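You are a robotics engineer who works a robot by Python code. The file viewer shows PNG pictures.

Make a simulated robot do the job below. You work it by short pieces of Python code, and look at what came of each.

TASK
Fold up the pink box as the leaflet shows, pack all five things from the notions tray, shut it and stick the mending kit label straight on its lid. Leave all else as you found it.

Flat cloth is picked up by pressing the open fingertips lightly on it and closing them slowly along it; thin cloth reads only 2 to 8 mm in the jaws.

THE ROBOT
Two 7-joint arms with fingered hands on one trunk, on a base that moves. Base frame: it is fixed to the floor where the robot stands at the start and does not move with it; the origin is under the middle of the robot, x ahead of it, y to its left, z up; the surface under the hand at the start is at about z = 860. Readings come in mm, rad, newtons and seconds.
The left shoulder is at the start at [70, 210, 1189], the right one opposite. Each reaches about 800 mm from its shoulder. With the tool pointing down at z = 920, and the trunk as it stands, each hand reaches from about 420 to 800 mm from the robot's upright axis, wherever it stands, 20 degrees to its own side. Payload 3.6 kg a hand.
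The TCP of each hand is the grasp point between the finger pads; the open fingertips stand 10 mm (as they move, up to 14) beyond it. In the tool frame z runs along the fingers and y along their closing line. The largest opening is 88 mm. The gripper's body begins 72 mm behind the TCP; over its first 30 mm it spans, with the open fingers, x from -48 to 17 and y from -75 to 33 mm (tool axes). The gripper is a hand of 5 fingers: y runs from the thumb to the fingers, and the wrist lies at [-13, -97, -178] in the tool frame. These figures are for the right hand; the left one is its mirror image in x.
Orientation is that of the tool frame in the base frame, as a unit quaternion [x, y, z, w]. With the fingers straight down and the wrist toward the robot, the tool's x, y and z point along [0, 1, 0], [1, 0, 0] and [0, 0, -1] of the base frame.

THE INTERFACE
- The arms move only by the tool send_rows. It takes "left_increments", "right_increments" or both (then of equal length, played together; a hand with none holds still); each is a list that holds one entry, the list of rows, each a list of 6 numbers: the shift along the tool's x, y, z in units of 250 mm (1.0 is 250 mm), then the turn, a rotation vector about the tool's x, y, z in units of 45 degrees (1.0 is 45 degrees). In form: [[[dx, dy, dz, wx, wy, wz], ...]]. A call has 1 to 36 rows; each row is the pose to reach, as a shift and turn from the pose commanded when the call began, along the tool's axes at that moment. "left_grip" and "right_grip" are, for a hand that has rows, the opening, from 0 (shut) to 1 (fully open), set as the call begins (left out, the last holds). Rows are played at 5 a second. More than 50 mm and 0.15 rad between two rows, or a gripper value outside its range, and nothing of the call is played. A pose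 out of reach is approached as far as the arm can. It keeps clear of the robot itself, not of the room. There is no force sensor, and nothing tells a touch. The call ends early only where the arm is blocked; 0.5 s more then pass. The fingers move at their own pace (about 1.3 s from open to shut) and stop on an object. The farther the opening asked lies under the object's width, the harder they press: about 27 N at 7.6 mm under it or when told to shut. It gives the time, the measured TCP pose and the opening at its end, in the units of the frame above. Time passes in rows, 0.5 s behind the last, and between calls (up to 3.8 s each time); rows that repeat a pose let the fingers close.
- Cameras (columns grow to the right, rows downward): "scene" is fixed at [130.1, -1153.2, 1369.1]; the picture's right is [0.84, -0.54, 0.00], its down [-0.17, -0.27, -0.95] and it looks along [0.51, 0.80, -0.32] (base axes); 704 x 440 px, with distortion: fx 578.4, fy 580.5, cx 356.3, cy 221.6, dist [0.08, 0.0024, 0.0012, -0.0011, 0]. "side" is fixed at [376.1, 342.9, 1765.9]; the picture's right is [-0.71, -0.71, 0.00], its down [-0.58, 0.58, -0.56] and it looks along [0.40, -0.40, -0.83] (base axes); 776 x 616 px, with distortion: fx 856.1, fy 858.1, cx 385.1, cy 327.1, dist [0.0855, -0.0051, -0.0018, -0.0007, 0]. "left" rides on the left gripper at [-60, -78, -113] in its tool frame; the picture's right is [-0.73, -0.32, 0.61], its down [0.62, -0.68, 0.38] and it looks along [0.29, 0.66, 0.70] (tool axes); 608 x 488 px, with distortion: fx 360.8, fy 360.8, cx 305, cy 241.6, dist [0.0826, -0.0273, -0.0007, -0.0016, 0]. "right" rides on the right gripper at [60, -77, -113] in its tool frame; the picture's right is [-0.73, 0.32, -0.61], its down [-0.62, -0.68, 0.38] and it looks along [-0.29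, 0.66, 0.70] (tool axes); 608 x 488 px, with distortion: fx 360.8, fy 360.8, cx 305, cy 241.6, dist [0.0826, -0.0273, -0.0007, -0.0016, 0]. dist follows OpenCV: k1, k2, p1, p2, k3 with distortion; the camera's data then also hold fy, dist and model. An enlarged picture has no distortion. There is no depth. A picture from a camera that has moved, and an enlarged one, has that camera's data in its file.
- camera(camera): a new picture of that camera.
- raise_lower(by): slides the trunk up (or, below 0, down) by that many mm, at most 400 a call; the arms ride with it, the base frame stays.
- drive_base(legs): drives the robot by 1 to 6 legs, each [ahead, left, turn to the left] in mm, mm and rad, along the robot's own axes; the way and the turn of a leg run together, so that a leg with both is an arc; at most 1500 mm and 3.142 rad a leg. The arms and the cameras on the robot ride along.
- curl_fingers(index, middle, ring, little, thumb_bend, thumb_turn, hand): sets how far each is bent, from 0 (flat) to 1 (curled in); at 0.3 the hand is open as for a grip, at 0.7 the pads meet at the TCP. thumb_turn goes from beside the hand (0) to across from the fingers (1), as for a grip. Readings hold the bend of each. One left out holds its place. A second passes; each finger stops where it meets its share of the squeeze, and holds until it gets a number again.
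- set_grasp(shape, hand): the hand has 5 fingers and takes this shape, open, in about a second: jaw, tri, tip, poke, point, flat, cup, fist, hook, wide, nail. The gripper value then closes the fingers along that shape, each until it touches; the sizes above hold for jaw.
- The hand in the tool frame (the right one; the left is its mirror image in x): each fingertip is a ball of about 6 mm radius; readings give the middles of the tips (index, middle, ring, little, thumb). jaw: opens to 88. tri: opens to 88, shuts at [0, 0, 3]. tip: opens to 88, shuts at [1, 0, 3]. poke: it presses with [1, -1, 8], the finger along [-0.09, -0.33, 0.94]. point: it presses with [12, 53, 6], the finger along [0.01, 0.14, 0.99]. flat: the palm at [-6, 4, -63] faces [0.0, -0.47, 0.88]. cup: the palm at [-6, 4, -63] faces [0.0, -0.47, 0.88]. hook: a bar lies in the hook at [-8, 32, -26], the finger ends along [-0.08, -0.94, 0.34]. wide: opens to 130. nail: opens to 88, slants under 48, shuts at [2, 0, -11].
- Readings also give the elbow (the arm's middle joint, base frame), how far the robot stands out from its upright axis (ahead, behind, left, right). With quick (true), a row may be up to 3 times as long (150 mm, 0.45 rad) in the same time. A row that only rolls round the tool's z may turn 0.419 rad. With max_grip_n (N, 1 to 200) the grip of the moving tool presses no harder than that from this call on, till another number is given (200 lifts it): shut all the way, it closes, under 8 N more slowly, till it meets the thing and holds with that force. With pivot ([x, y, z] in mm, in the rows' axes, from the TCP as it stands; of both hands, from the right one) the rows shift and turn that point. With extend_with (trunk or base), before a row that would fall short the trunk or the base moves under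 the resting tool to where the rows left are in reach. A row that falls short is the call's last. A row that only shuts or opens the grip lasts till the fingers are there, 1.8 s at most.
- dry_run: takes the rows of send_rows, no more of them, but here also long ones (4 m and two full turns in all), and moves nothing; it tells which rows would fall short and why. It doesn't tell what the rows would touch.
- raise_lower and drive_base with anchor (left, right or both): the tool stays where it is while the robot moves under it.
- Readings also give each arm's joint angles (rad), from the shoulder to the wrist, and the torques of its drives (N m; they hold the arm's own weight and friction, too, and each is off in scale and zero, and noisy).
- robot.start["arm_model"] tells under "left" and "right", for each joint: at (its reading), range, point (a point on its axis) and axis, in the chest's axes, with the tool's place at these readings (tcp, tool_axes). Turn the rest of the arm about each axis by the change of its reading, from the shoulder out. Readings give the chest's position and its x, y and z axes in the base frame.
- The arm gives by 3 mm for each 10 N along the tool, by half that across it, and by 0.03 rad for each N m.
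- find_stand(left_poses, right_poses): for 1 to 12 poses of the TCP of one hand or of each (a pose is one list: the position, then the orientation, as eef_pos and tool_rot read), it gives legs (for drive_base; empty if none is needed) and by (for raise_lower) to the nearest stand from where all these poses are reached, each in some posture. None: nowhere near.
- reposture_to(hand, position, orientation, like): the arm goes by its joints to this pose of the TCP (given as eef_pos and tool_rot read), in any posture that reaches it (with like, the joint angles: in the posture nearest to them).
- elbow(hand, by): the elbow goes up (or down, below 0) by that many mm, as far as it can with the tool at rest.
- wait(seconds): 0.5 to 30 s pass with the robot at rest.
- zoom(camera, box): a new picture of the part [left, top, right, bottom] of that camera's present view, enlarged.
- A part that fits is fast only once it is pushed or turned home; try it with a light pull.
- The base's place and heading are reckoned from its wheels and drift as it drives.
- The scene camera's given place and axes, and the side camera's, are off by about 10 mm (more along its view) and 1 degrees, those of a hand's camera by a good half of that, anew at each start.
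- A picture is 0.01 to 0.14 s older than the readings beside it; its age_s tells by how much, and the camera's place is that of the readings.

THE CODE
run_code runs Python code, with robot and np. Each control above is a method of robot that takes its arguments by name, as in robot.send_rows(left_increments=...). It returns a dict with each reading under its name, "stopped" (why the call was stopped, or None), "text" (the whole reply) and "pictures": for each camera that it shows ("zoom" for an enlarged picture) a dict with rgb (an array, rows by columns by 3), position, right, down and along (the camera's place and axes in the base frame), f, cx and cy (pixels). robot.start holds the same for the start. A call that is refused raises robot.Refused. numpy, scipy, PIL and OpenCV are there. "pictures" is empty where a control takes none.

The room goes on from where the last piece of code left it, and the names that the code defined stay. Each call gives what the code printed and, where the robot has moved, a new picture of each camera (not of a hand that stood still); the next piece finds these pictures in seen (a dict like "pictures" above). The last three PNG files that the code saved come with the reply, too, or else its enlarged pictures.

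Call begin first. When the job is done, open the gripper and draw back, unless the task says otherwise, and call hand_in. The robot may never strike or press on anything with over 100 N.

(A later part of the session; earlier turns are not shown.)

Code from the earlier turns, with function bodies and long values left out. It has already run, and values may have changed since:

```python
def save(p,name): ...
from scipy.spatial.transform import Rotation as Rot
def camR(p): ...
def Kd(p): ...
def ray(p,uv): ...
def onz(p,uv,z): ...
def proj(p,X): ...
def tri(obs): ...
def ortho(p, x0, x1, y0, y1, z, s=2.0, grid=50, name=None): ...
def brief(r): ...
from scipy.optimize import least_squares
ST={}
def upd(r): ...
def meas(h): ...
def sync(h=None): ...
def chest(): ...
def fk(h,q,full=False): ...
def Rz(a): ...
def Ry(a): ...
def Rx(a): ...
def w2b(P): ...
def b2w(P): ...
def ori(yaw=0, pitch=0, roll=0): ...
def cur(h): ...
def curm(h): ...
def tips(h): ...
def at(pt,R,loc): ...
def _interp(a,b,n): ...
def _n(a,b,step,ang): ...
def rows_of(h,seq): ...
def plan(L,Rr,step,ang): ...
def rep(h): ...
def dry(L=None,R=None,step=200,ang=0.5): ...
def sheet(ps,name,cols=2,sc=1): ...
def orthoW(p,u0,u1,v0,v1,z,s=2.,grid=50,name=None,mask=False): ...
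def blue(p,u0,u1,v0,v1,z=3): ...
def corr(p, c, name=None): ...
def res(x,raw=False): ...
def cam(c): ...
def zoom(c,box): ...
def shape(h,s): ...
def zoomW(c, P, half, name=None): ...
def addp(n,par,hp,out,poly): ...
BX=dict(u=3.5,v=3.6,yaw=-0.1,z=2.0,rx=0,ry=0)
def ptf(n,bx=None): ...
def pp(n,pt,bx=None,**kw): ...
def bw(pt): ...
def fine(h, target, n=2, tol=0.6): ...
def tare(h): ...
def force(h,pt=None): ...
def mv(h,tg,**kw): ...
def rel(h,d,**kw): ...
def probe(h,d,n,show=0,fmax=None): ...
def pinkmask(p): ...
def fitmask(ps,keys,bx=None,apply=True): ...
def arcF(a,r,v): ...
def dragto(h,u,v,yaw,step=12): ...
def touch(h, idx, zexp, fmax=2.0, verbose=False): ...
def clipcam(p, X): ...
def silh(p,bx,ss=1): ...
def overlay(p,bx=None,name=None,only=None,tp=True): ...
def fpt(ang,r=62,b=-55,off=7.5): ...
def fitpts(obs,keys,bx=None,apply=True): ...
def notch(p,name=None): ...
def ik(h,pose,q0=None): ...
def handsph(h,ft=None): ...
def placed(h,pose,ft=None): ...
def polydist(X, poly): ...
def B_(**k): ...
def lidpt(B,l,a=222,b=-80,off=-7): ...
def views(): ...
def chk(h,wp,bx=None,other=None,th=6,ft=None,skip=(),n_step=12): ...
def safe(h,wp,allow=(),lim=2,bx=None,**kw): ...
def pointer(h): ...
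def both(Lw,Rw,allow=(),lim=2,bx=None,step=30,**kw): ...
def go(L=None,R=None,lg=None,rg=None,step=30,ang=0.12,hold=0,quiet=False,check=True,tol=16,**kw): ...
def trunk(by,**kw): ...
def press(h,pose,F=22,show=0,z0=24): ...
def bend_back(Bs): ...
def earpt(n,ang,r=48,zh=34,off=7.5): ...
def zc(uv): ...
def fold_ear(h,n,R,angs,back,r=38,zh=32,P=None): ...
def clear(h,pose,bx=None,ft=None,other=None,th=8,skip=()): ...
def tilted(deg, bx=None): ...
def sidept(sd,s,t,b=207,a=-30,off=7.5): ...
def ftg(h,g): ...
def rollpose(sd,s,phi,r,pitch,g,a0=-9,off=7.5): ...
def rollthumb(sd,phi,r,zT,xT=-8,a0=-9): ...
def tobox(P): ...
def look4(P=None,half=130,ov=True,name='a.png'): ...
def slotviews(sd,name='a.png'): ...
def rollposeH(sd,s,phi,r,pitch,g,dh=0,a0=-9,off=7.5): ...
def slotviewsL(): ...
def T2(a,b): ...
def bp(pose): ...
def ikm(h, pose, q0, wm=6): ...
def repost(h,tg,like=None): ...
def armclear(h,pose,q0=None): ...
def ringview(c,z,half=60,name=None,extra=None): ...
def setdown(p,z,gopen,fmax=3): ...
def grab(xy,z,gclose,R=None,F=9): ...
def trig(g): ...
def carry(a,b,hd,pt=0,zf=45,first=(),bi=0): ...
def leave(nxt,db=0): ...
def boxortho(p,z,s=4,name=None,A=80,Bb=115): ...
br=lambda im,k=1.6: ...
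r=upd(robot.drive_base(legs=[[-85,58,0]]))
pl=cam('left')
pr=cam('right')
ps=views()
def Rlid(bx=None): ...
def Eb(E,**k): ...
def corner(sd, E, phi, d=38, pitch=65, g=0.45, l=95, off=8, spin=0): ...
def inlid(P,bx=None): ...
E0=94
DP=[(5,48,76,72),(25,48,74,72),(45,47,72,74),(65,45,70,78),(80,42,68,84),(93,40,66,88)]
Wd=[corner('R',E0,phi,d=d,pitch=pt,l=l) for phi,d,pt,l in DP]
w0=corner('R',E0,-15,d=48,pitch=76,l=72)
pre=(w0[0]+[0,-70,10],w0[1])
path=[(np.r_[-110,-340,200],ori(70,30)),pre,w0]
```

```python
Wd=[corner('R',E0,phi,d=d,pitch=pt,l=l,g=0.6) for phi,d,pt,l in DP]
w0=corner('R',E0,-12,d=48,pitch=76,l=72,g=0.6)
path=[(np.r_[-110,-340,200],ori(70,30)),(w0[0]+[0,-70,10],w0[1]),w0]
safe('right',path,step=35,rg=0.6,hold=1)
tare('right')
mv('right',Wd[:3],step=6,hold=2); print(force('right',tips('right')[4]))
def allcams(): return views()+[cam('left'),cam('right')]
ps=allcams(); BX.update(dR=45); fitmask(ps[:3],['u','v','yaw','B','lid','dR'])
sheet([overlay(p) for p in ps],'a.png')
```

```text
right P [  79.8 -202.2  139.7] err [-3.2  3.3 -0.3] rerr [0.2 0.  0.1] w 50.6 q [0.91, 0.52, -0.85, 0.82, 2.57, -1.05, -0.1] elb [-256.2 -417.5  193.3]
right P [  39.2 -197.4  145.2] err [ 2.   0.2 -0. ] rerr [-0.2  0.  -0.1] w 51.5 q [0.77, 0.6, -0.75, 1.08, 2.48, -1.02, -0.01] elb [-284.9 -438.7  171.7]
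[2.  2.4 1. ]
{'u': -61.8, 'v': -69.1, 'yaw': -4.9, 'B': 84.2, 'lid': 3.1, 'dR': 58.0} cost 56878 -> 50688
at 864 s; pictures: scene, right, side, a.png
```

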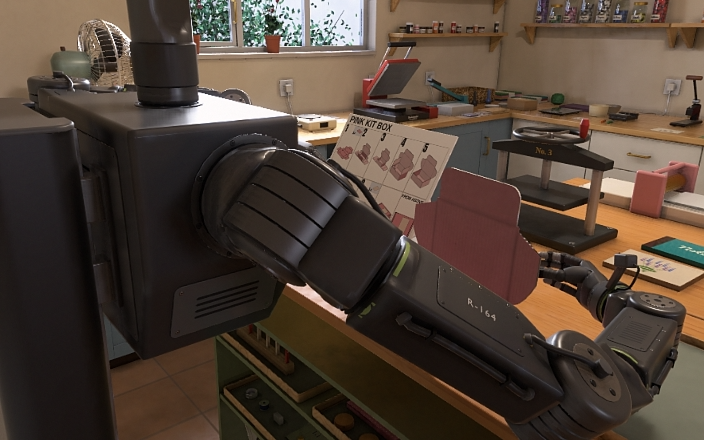

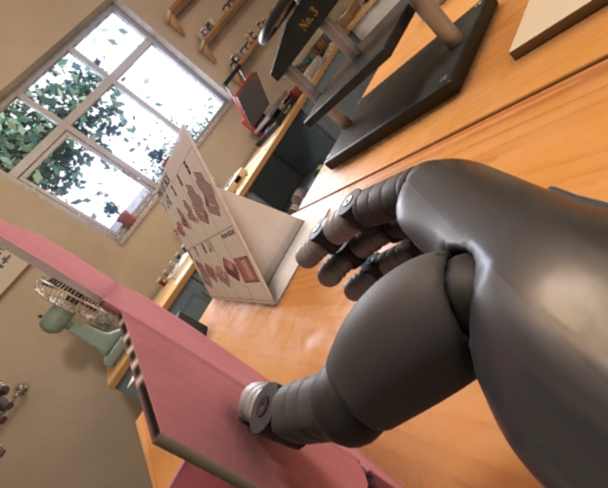

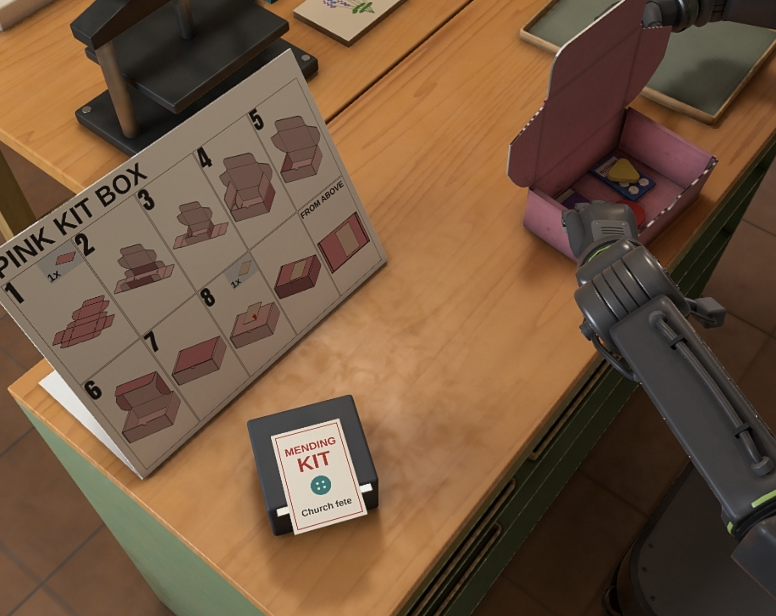

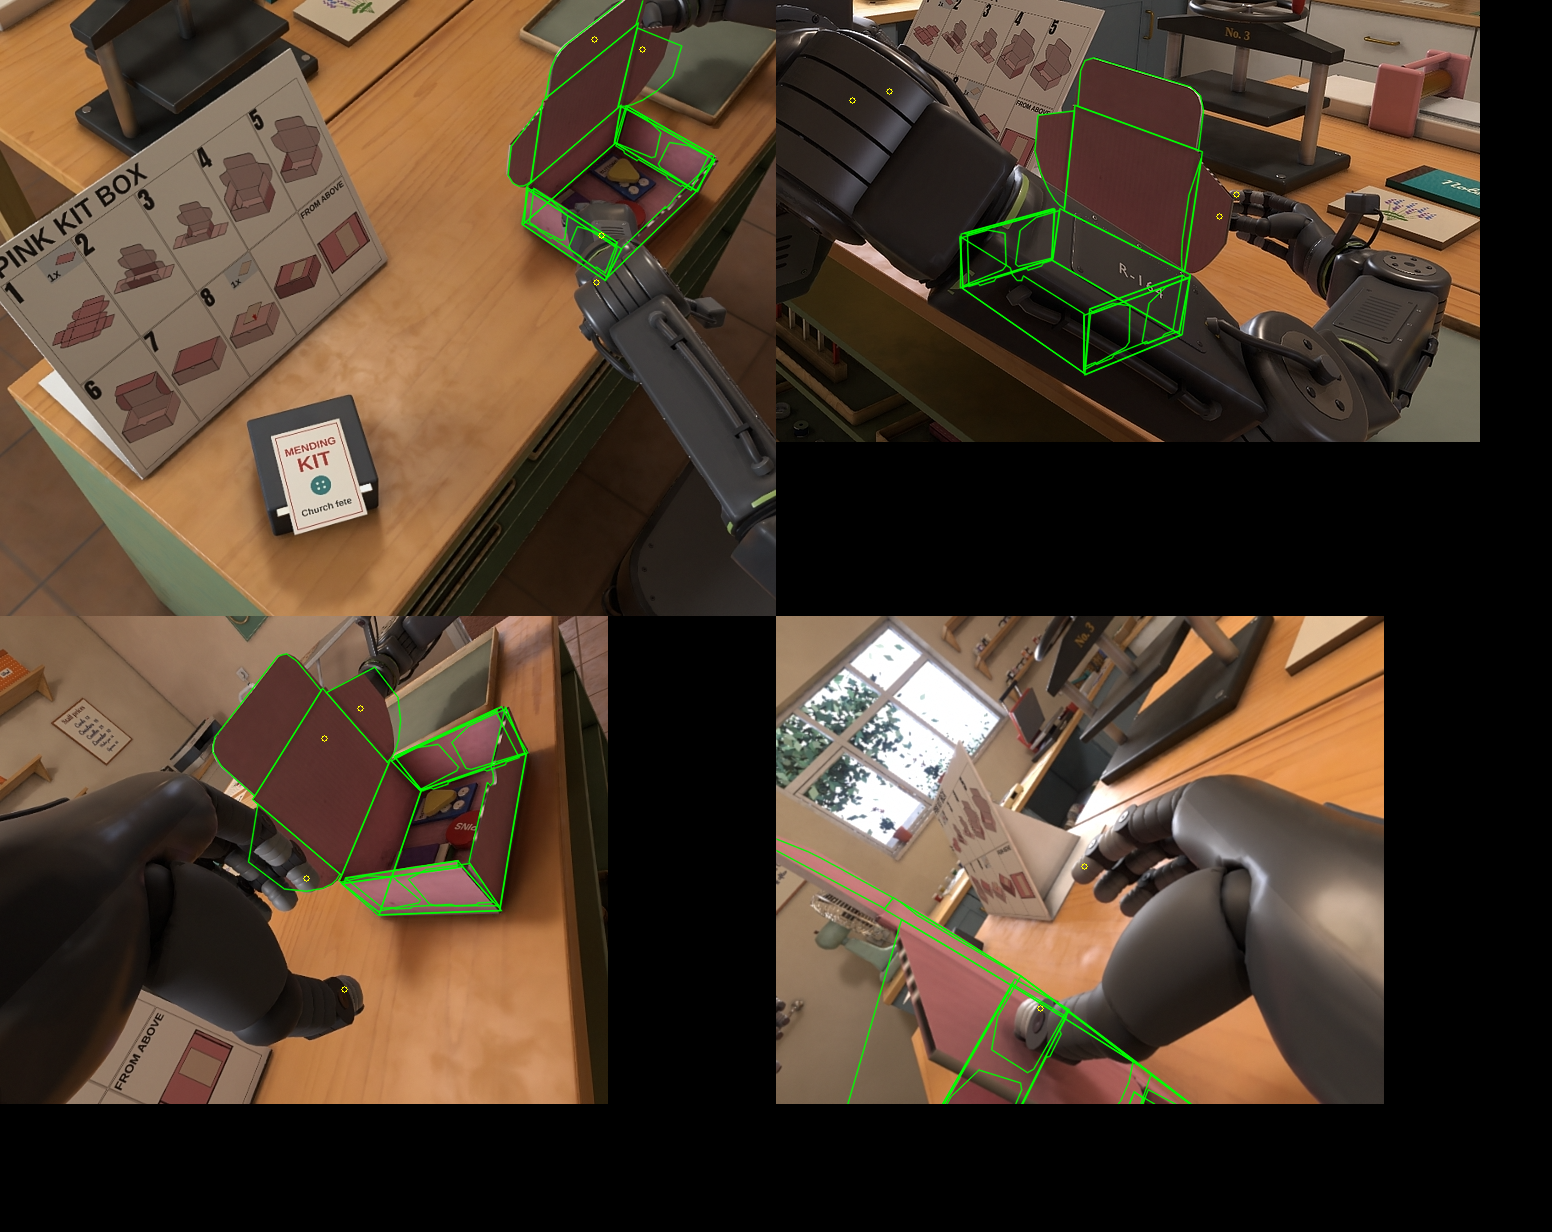

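```python
P,R=cur('right')
mv('right',[(P+[16,-4,0],R),(P+[16,-70,10],R),(np.r_[-20,-340,220],Rz(-15)@R)],step=20,quiet=True)
BX.update(dR=16)
ps=allcams(); fitmask(ps,['u','v','yaw','B','lid','dR','dL'])
Rl=ori(BX['yaw']-90,0); gp=bw([-22,104.8,0])
w=[(np.r_[gp[:2]+[-10,30],135],Rl),(np.r_[gp[:2],105],Rl),(np.r_[gp[:2],45],Rl)]
safe('left',w,step=30,hold=1); fine('left',w[-1])
mv('left',cur('left'),lg=0.16,hold=2,quiet=True)
mv('left',cur('left'),lg=0.03,hold=3,max_grip_n=14)
ps=allcams(); fitmask(ps[:2]+ps[3:],['u','v','yaw'])
sheet([overlay(p) for p in ps],'a.png')
```

```text
{'u': -63.1, 'v': -68.1, 'yaw': -5.1, 'B': 83.9, 'lid': 3.0, 'dR': 16.8, 'dL': 5.4} cost 54913 -> 54593
left P [-75.4  39.4  44.5] err [ 0.3  1.2 -0.5] rerr [-0.1 -0.3 -0.2] w 39.8 q [1.16, 0.8, -1.4, 1.66, 1.79, -1.04, -0.97] elb [-265.1  337.   261.8]
left P [-74.5  37.5  43.7] err [ 0.4 -0.5 -0.1] rerr [-0.1 -0.3 -0.3] w 5.6 q [1.16, 0.79, -1.4, 1.66, 1.8, -1.05, -0.98] elb [-263.7  333.8  259.8]
{'u': -54.4, 'v': -65.4, 'yaw': 0.1} cost 46930 -> 40183
at 876 s; pictures: scene, right, left, side, a.png
```

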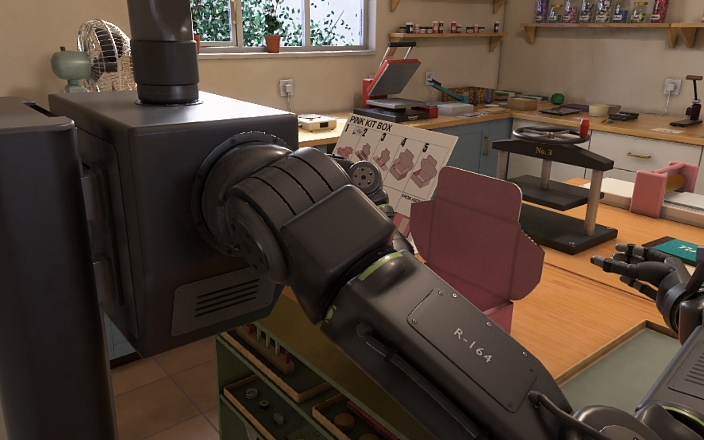

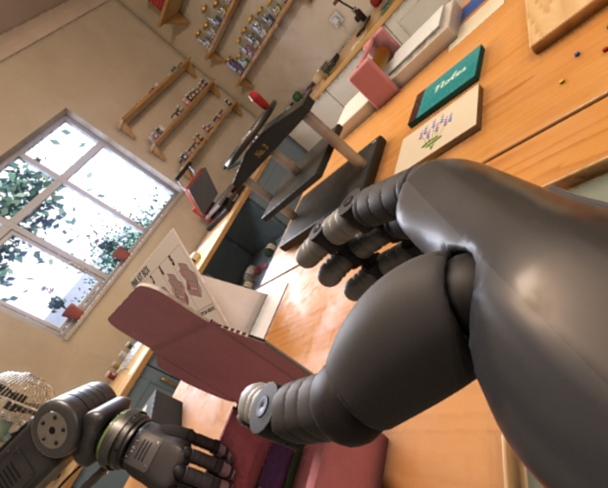

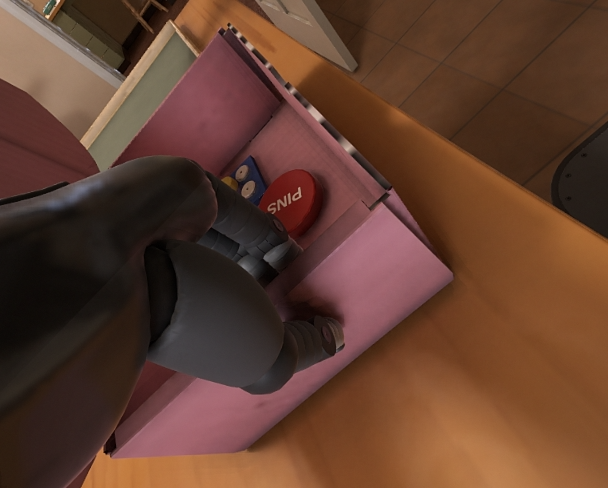

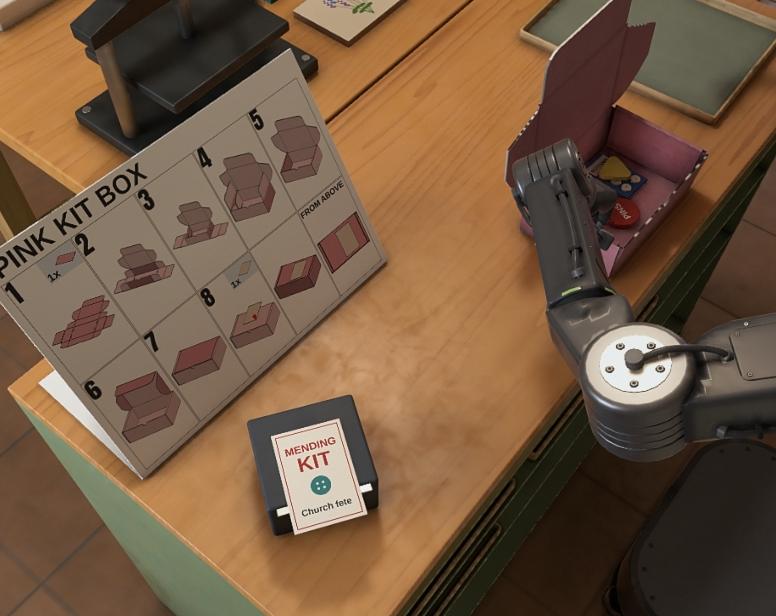

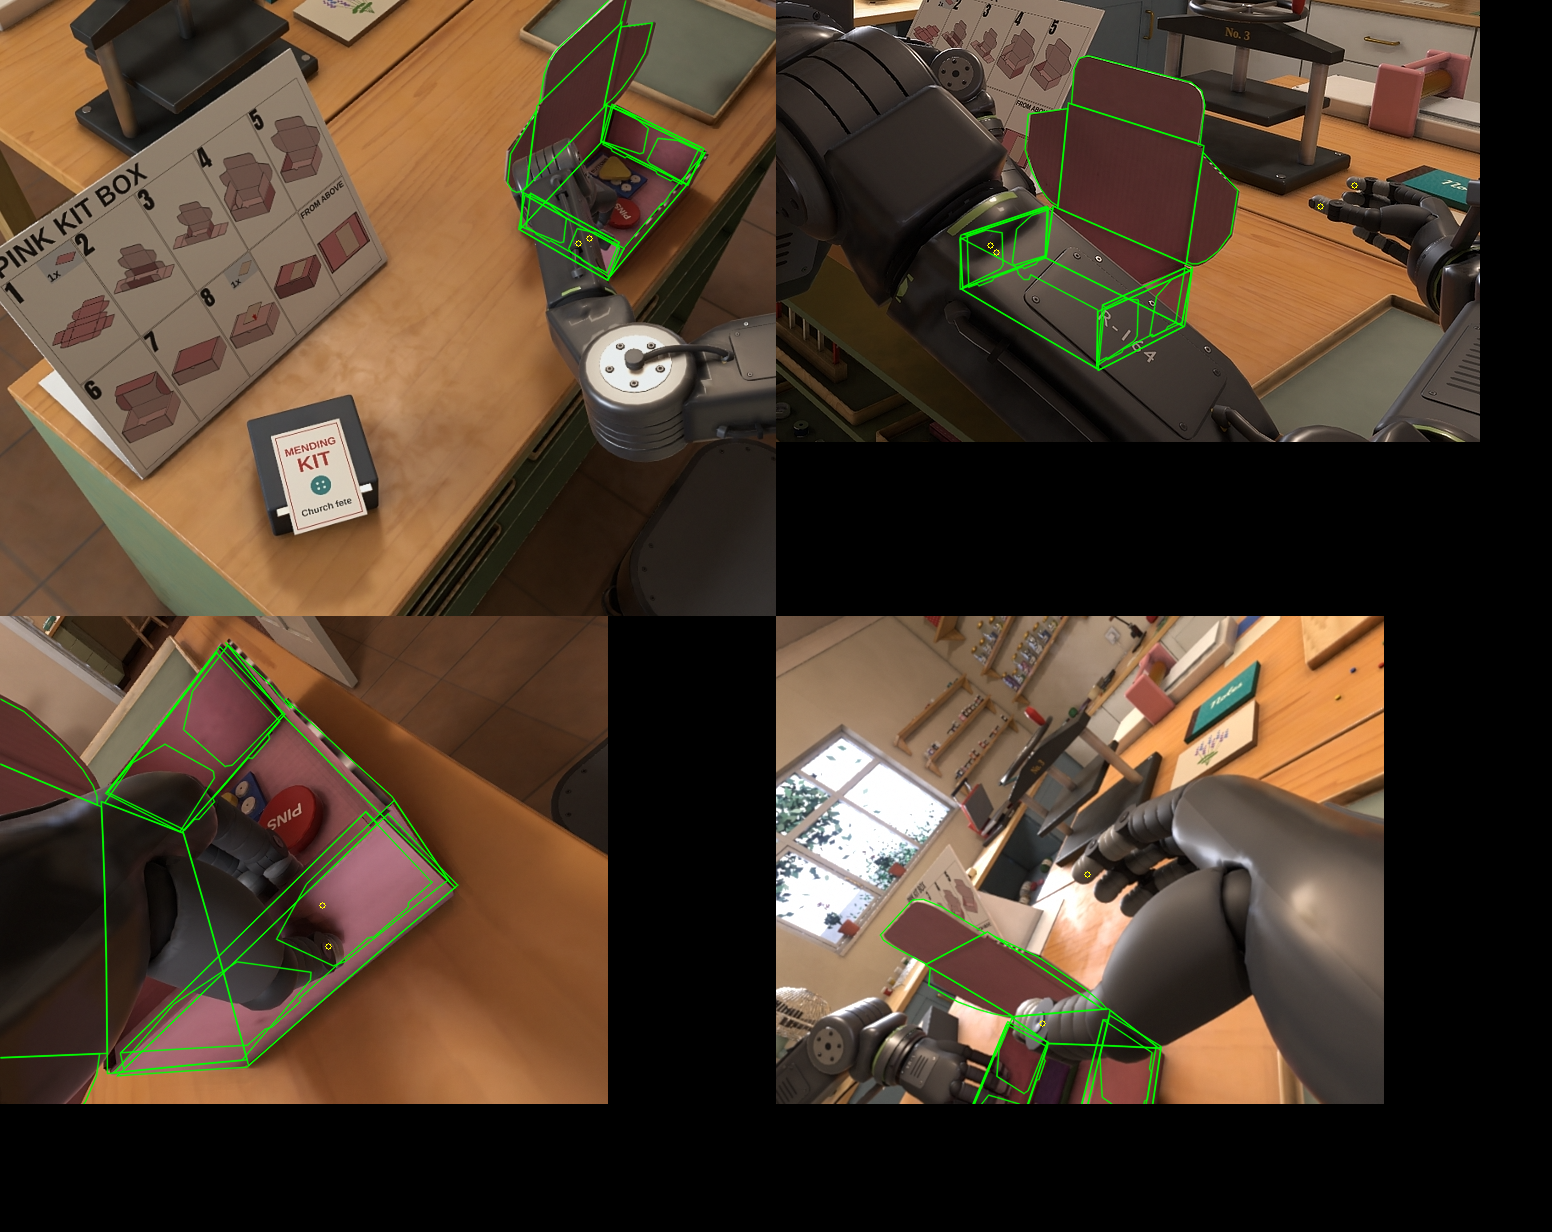

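```python
tare('left')
mv('left',cur('left'),lg=0.0,hold=2,max_grip_n=200,quiet=True)
rel('left',[0,0,-4],hold=1,quiet=True); rel('left',[0,0,-3],hold=1,quiet=True); print(force('left'),ST['left_grip_width'])
ps=allcams(); fitmask(ps[:2]+ps[3:],['u','v','yaw','B','lid','tuck'])
HA=np.array([0,97,178.]); HA/=np.linalg.norm(HA)
def axisR(hd,el,psi):
    # hand axis (wrist->TCP) along heading hd, elevation el; psi=0: y up, psi>0: y leans away from the robot
    R=ori(hd,61.4+el); ax=R@HA
    return Rot.from_rotvec(ax*np.radians(psi*np.sign(hd))).as_matrix()@R
def fork(tau,r=46,lT=119,bT=-78,oT=8,oI=7.5,hd=78,el=0,bx=None):
    b=dict(bx or BX,tuck=tau); T=pp('lid',[139.5+lT,bT,oT],b); I=pp('tuck',[275+r,0,-oI],b); eb=Rz(b['yaw'])@[0,1,0]
    def f(x):
        ft=ftg('right',x[1]/88); d=axisR(hd+b['yaw'],el,x[0])@(ft[0]-ft[4])-(I-T); return d-eb*(d@eb)
    s_=least_squares(f,[10-tau*0.8,50]); g=s_.x[1]/88; R=axisR(hd+b['yaw'],el,s_.x[0])
    return at(T,R,ftg('right',g)[4]),g,s_.x[0]
oth=placed('left',curm('left')); q=None
for tau,kw in [(0,dict(oT=15,oI=15))]+[(t,{}) for t in (0,20,40,60,80,100)]:
    w,g,psi=fork(tau,**kw); q,e=ik('right',w,q)
    print(tau,round(g,2),round(psi),w[0],np.round(q,1).tolist(),round(e),clear('right',w,bx=B_(tuck=tau),ft=ftg('right',g),other=oth,th=6))
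```

```text
[-1.1  0.4 14.1] 3.8
{'u': -50.3, 'v': -66.4, 'yaw': 4.4, 'B': 90.4, 'lid': -9.6, 'tuck': 7.9} cost 44540 -> 40227
0 0.71 34 [  49.7 -124.9  220.1] [0.8, 0.4, -0.5, 1.1, 2.2, -1.1, -0.8] 0 ['thumb-dR 6']
0 0.66 22 [  49.5 -124.4  220.7] [0.8, 0.3, -0.5, 1.1, 2.2, -1.1, -1.0] 0 ['thumb-lid 0', 'idx-tuck -1', 'thumb-dR 1']
20 0.66 6 [  41.2 -123.4  222.6] [0.8, 0.3, -0.4, 1.2, 2.2, -1.2, -1.2] 0 ['thumb-lid 0', 'idx-tuck -0', 'thumb-dR 4']
40 0.63 -9 [  32.8 -122.8  221.6] [0.8, 0.3, -0.4, 1.2, 2.1, -1.2, -1.5] 0 ['thumb-lid 0', 'idx-tuck -0', 'thumb-dR 5']
60 0.6 -24 [  25.4 -122.6  217.9] [0.7, 0.3, -0.4, 1.3, 2.1, -1.2, -1.7] 0 ['thumb-lid 0', 'idx-tuck -0', 'thumb-dR 6']
80 0.54 -40 [  19.7 -123.   211.9] [0.7, 0.3, -0.3, 1.3, 2.1, -1.3, -1.9] 0 ['thumb-lid 0', 'idx-tuck 0']
100 0.47 -57 [  16.4 -124.1  204.4] [0.7, 0.3, -0.3, 1.4, 2.0, -1.3, -2.2] 0 ['thumb-lid 0', 'idx-tuck 0', 'thumb-tuck 3']
at 878 s; pictures: scene, side, 1304_zoom.png
```

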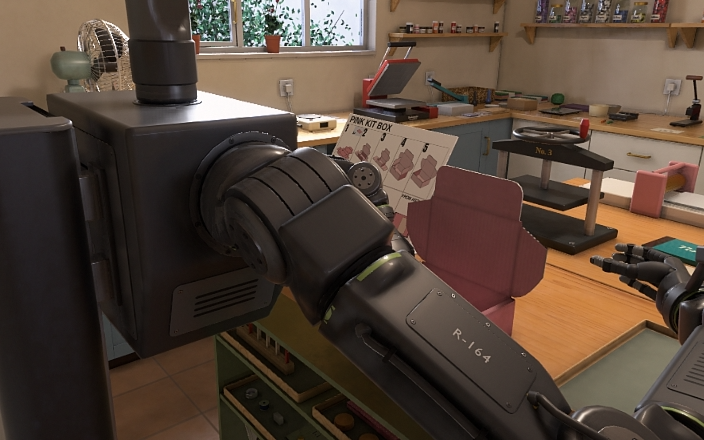

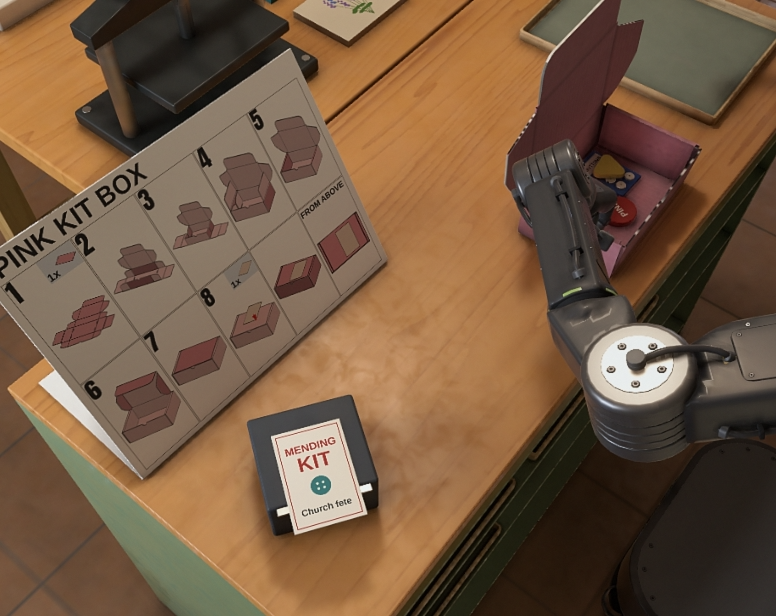

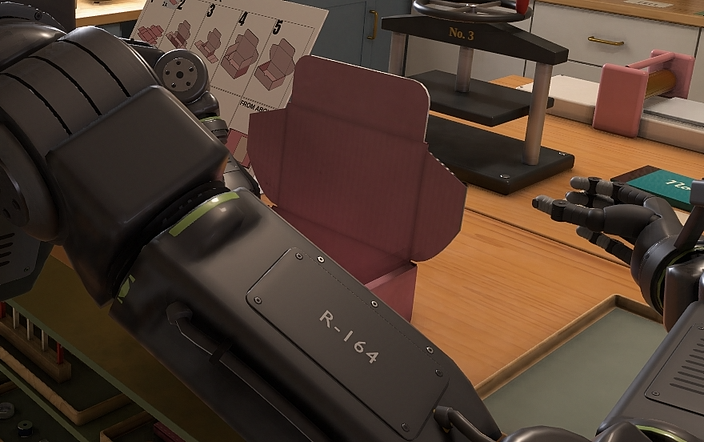

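```python
BX.update(B=84.2,lid=2.5,tuck=2,u=-47,v=-66,yaw=4.4)
ps=allcams(); fitmask(ps[:2]+ps[3:],['u','v','yaw']); fitmask(ps[:2]+ps[3:],['lid','dR'])
sheet([overlay(p) for p in ps],'a.png')
```

```text
{'u': -48.1, 'v': -64.4, 'yaw': 3.9} cost 40793 -> 40521
{'lid': 2.1, 'dR': 16.0} cost 40528 -> 40411
at 878 s; pictures: a.png
```

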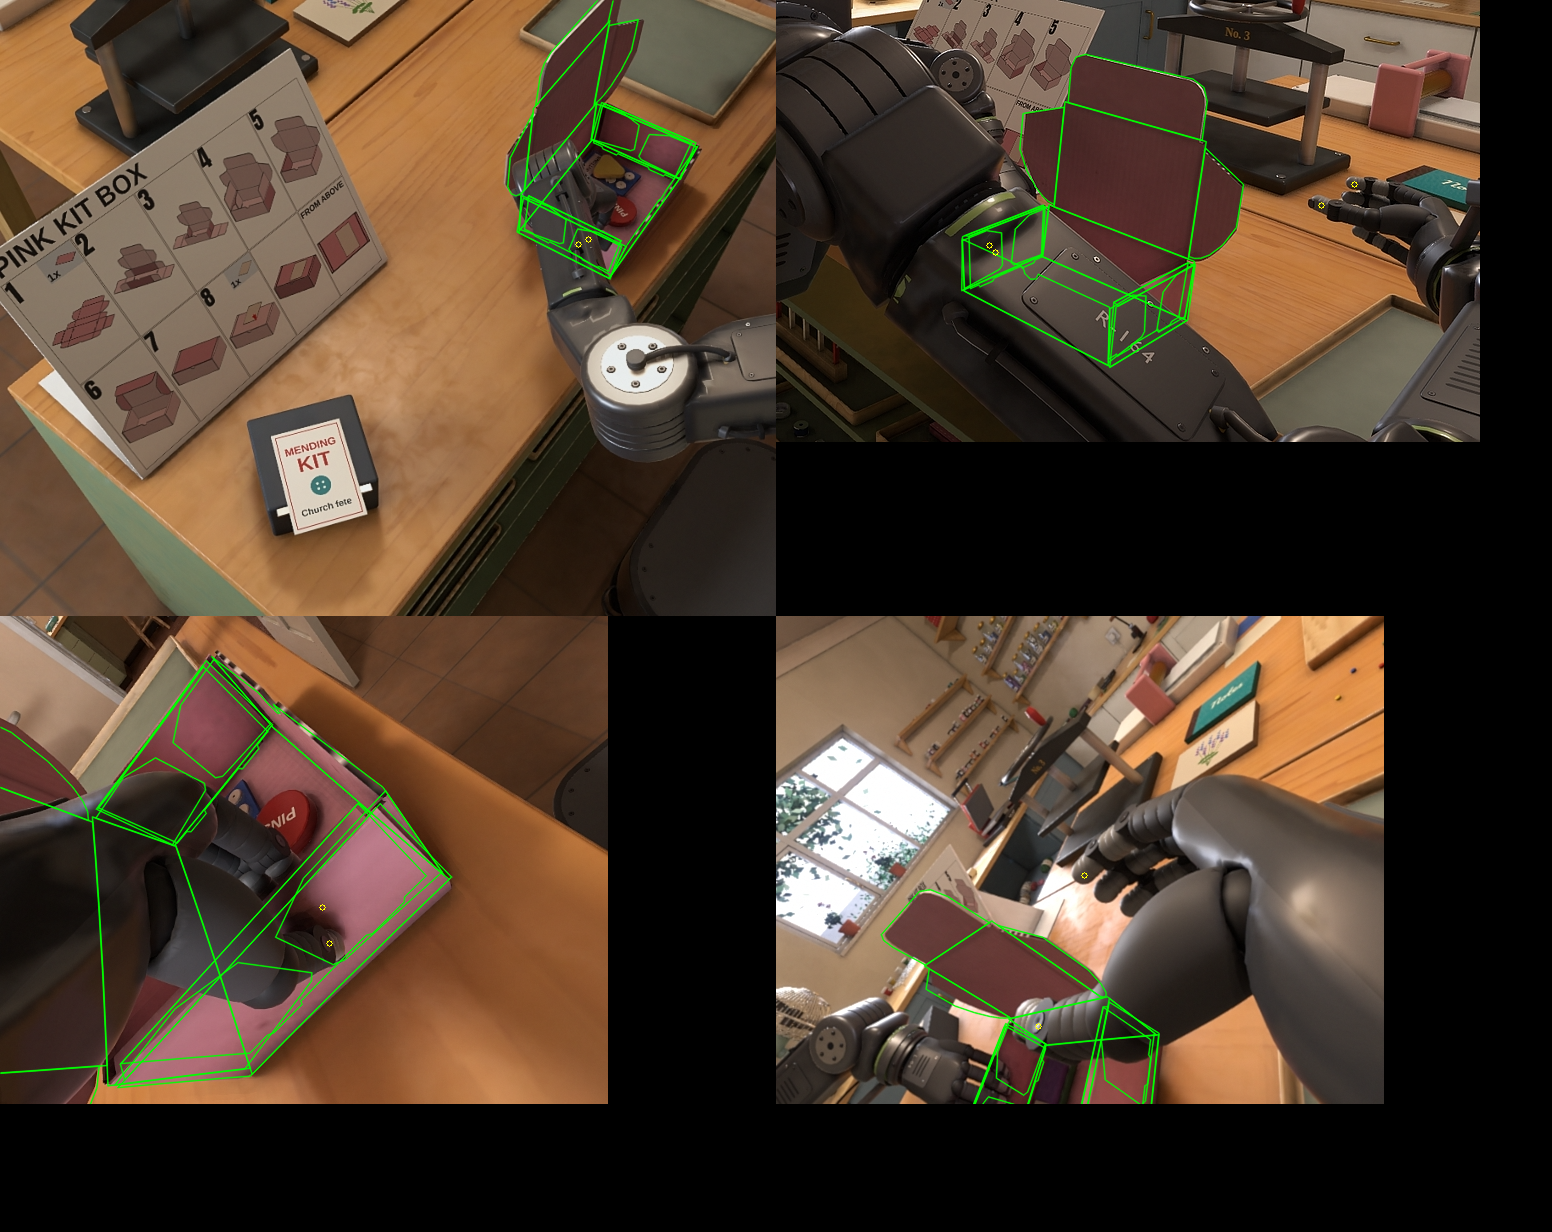

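```python
BX.update(v=-66)
w0,g0,_=fork(0,oT=17,oI=17)
eb=Rz(BX['yaw'])@[0,1,0]
path=[(w0[0]-eb*110+[-10,0,5],w0[1]),(w0[0]-eb*70,w0[1]),w0]
mv('right',cur('right'),rg=g0,hold=2,quiet=True)
print(g0,chk('right',path,th=12))
safe('right',path,step=25,hold=1); fine('right',w0)
print(inlid(tips('right')[[0,1,4]]))
ps=[zoomW('side',pp('lid',[260,-70,0]),120),zoomW('scene',pp('lid',[260,-70,0]),120),cam('right')]
sheet([overlay(p,only=['lid','tuck','dR']) for p in ps],'a.png')
```

```text
0.7332040906096023 {'thumb-dR': (-0.0, 15), 'idx-tuck': (12.0, 17), 'thumb-lid': (9.0, 19)}
NOT MOVED right {'thumb-dR': (-0.0, 15)}
Traceback (most recent call last):
  File "code143", line 8, in <module>
    safe('right',path,step=25,hold=1); fine('right',w0)
    ~~~~^^^^^^^^^^^^^^^^^^^^^^^^^^^^^
  File "code46", line 14, in safe
    if bad: print('NOT MOVED',h,bad); raise RuntimeError('clearance')
                                      ^^^^^^^^^^^^^^^^^^^^^^^^^^^^^^^
RuntimeError: clearance
at 880 s; pictures: scene, right, side
```

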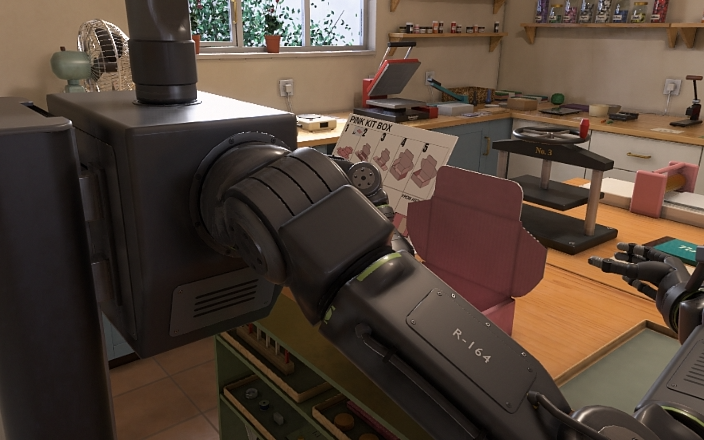

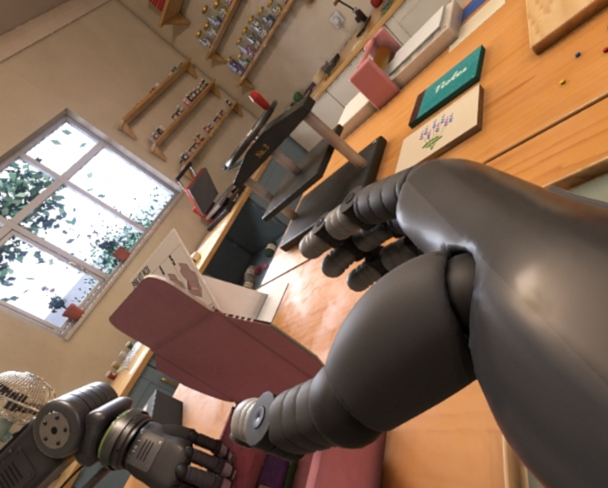

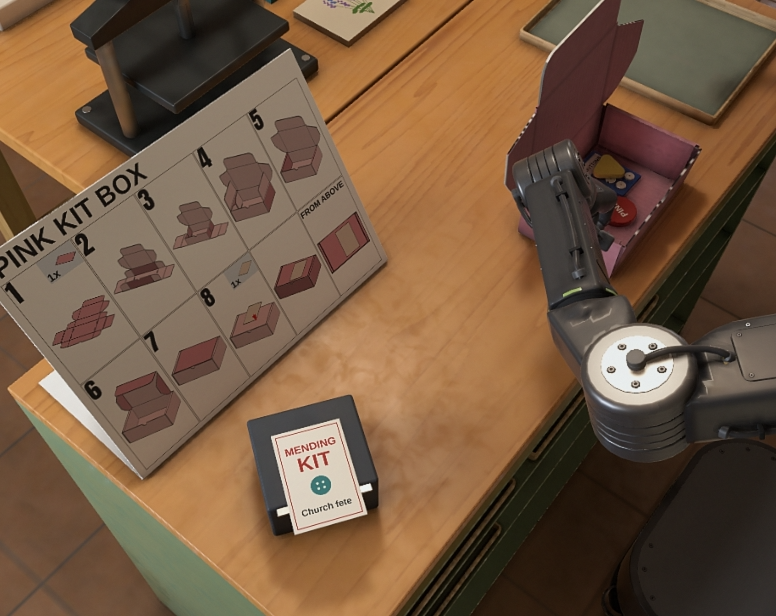

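```python
path=[(w0[0]-eb*110+[-10,0,20],w0[1]),(w0[0]-eb*60+[0,0,16],w0[1]),(w0[0]-eb*10+[0,0,10],w0[1]),w0]
print(g0,chk('right',path,th=12))
safe('right',path,step=25,hold=1); fine('right',w0)
print(inlid(tips('right')[[0,1,4]]))
ps=[zoomW('side',pp('lid',[260,-70,0]),120),zoomW('scene',pp('lid',[260,-70,0]),120),cam('right')]
sheet([overlay(p,only=['lid','tuck','dR']) for p in ps],'a.png')
```

```text
0.7332040906096023 {'thumb-dR': (8.0, 18), 'idx-tuck': (12.0, 17), 'thumb-lid': (9.0, 21), 'thumb-tuck': (11.0, 19)}
right P [  45.4 -122.3  221.4] err [ 0.8  2.8 -0.1] rerr [ 0.1 -0.  -0. ] w 63.0 q [0.8, 0.34, -0.41, 1.16, 2.13, -1.11, -0.8] elb [-258.2 -370.5  164.5]
[[180.6 -47.7  17.6]
 [173.9 -49.2  28.2]
 [118.6 -77.8 -17.4]]
at 884 s; pictures: scene, right, side, a.png
```

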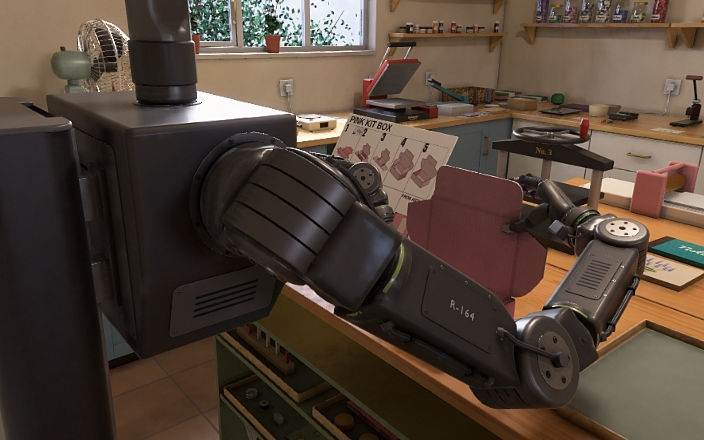

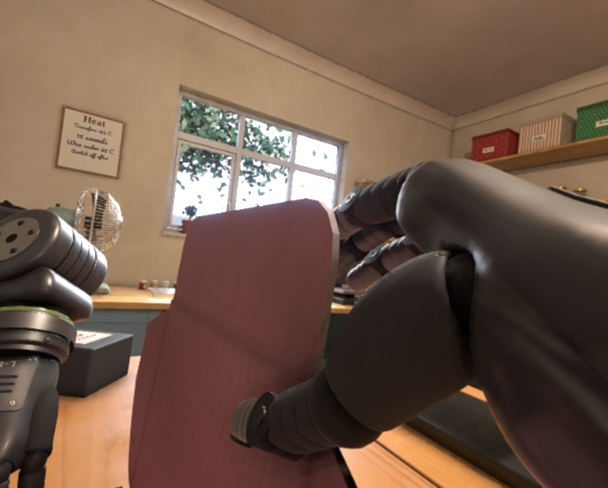

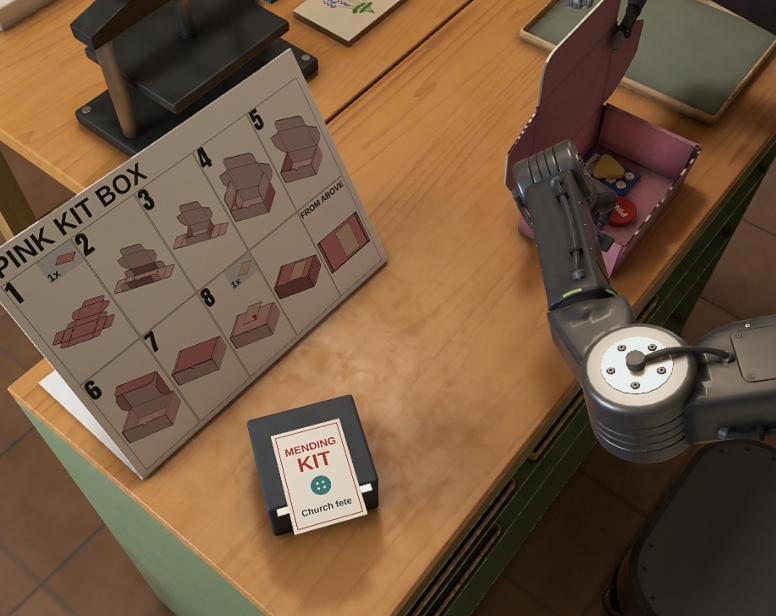

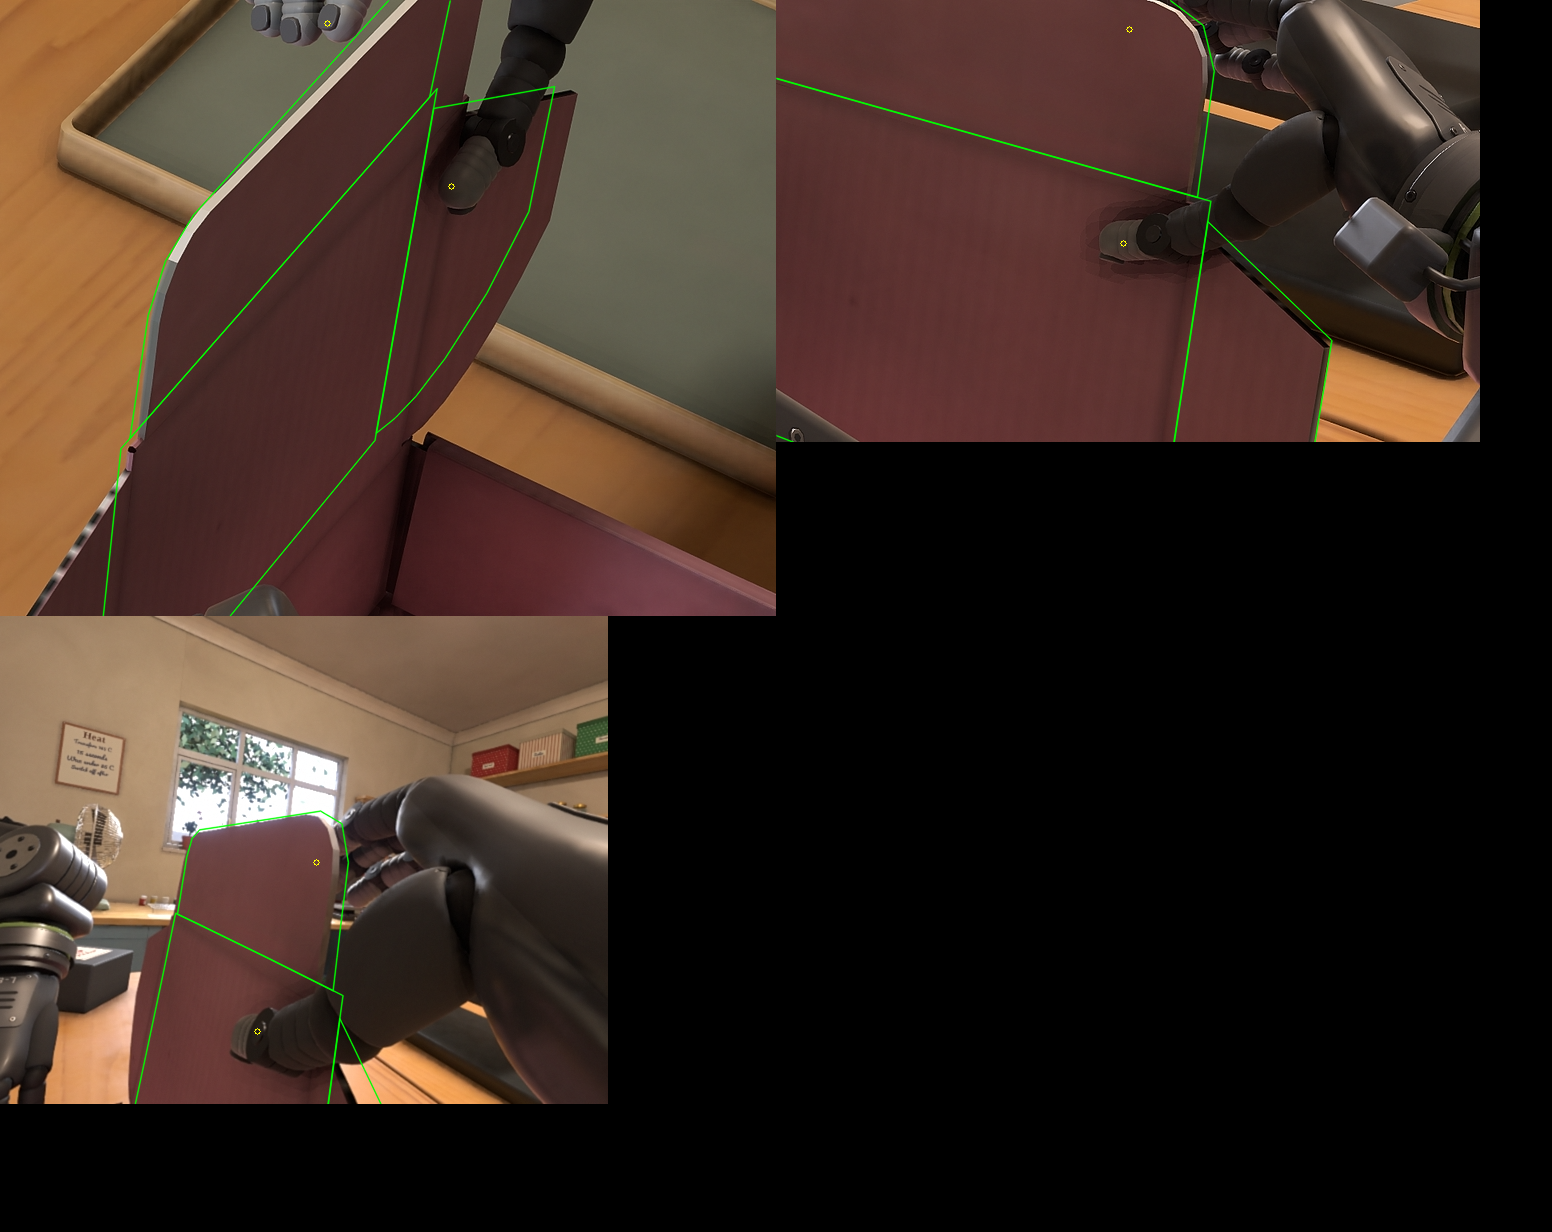

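```python
ps=allcams(); fitmask(ps[:2]+ps[3:],['u','v','yaw']); fitmask(ps[:2]+ps[3:],['u','v','yaw','lid','dR','rx'])
print(inlid(tips('right')[[0,1,4]]),force('left'),ST['left_fingertips'])
sheet([overlay(p) for p in ps],'a.png')
```

```text
{'u': -50.8, 'v': -63.9, 'yaw': 3.2} cost 42179 -> 41299
{'u': -50.9, 'v': -63.7, 'yaw': 3.3, 'lid': 2.2, 'dR': 16.0, 'rx': 0.2} cost 41301 -> 41242
[[180.9 -48.1  21. ]
 [174.2 -49.6  31.6]
 [119.1 -78.9 -13.8]] [-4.3  0.4 13.9] [[-4.6, 8.0, 3.8], [10.0, 6.9, 3.5], [23.0, 6.5, 0.2], [35.4, 4.0, -9.6], [0.0, -8.3, 1.9]]
at 884 s; pictures: a.png
```

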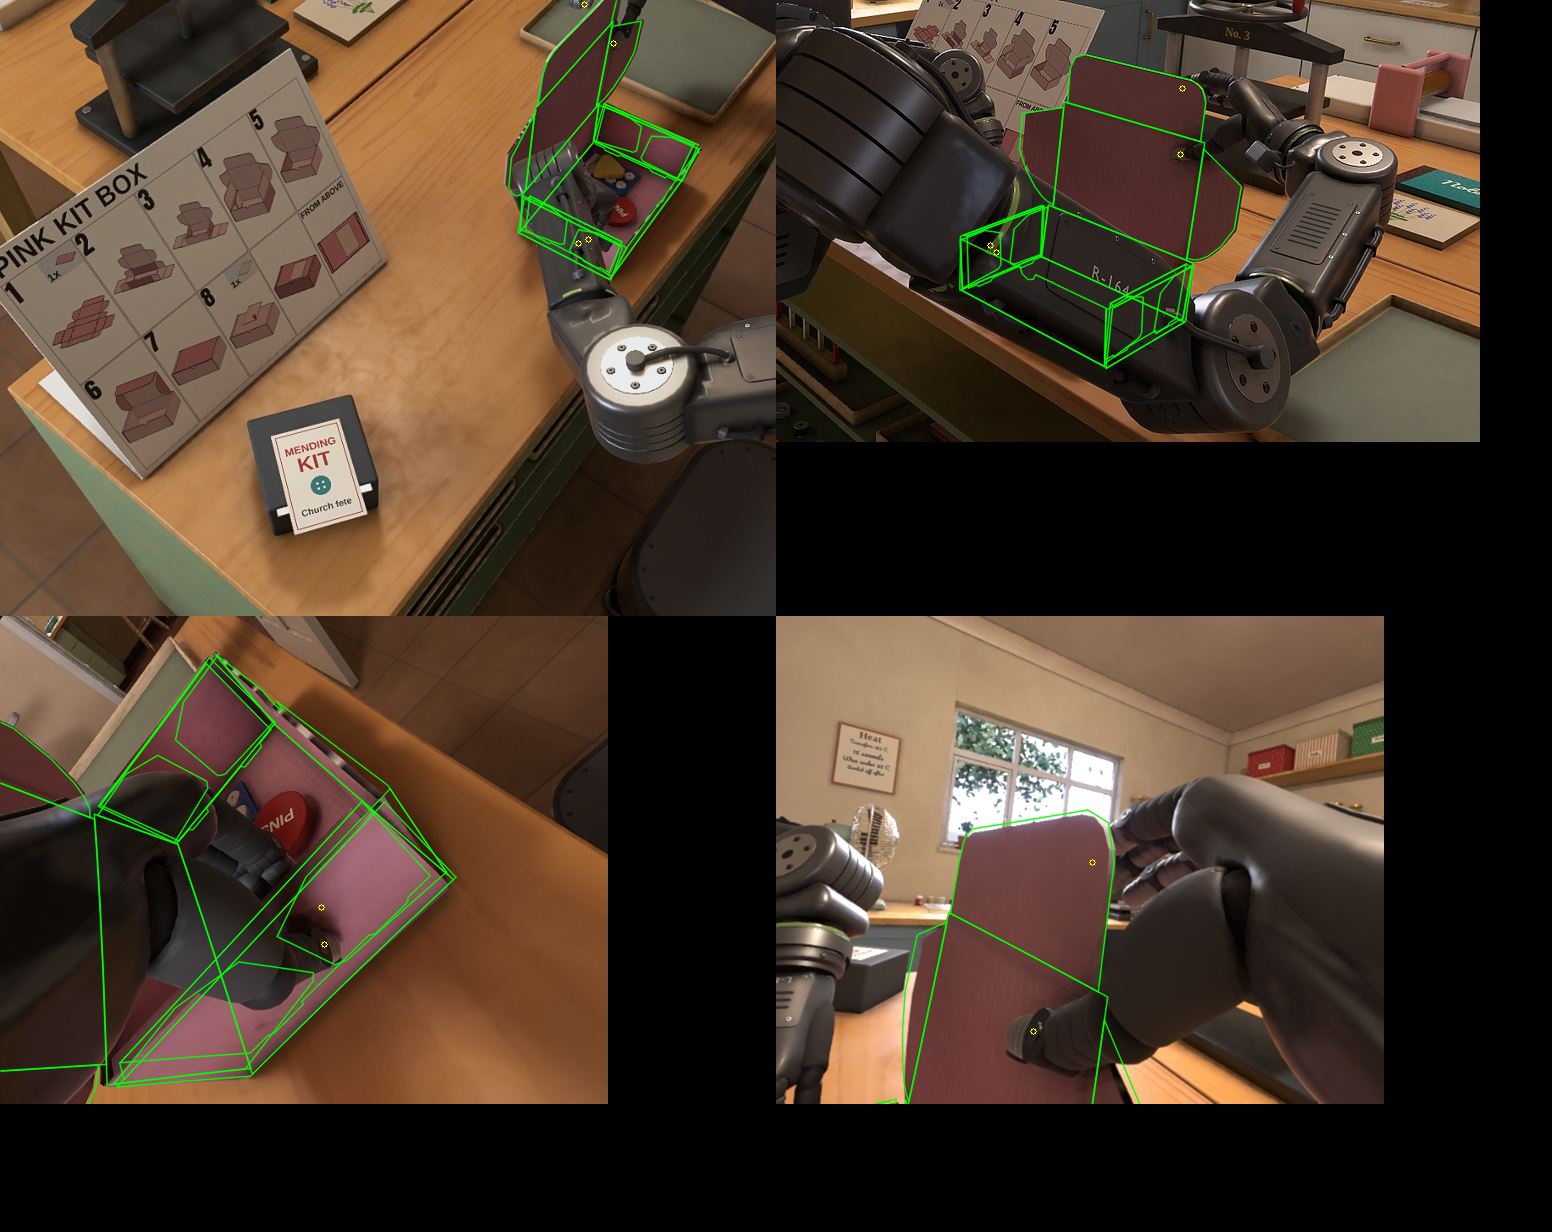

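```python
BX['rx']=0
tare('right')
w,g,_=fork(0); mv('right',w,rg=g,step=5,ang=0.05,hold=2,quiet=True)
mv('right',[fork(t)[0] for t in (10,20,30)],step=5,ang=0.05,hold=1,quiet=True)
w,g,_=fork(50); mv('right',w,rg=g,step=5,ang=0.05,hold=2)
print(ST['right_fingertips'],force('right'),force('left'))
BX['tuck']=50
ps=allcams(); fitmask(ps[:2]+ps[3:],['u','v','yaw','lid','tuck'])
sheet([overlay(p) for p in ps],'a.png')
```

```text
right P [  19.4 -118.5  221.7] err [-0.9  2.5  2.1] rerr [ 0.2  0.3 -0.2] w 44.3 q [0.7, 0.33, -0.32, 1.36, 2.06, -1.2, -1.6] elb [-274.6 -375.6  144.1]
[[3.8, 29.5, 3.4], [-8.3, 31.1, 3.0], [-23.8, 33.9, -0.1], [-36.4, 34.9, -9.7], [3.8, -23.1, 1.6]] [-0.9 -0.7  3.4] [-2.4  0.7 13.8]
{'u': -48.1, 'v': -62.2, 'yaw': 3.6, 'lid': 6.4, 'tuck': 34.9} cost 44448 -> 41681
at 891 s; pictures: scene, right, side, a.png
```

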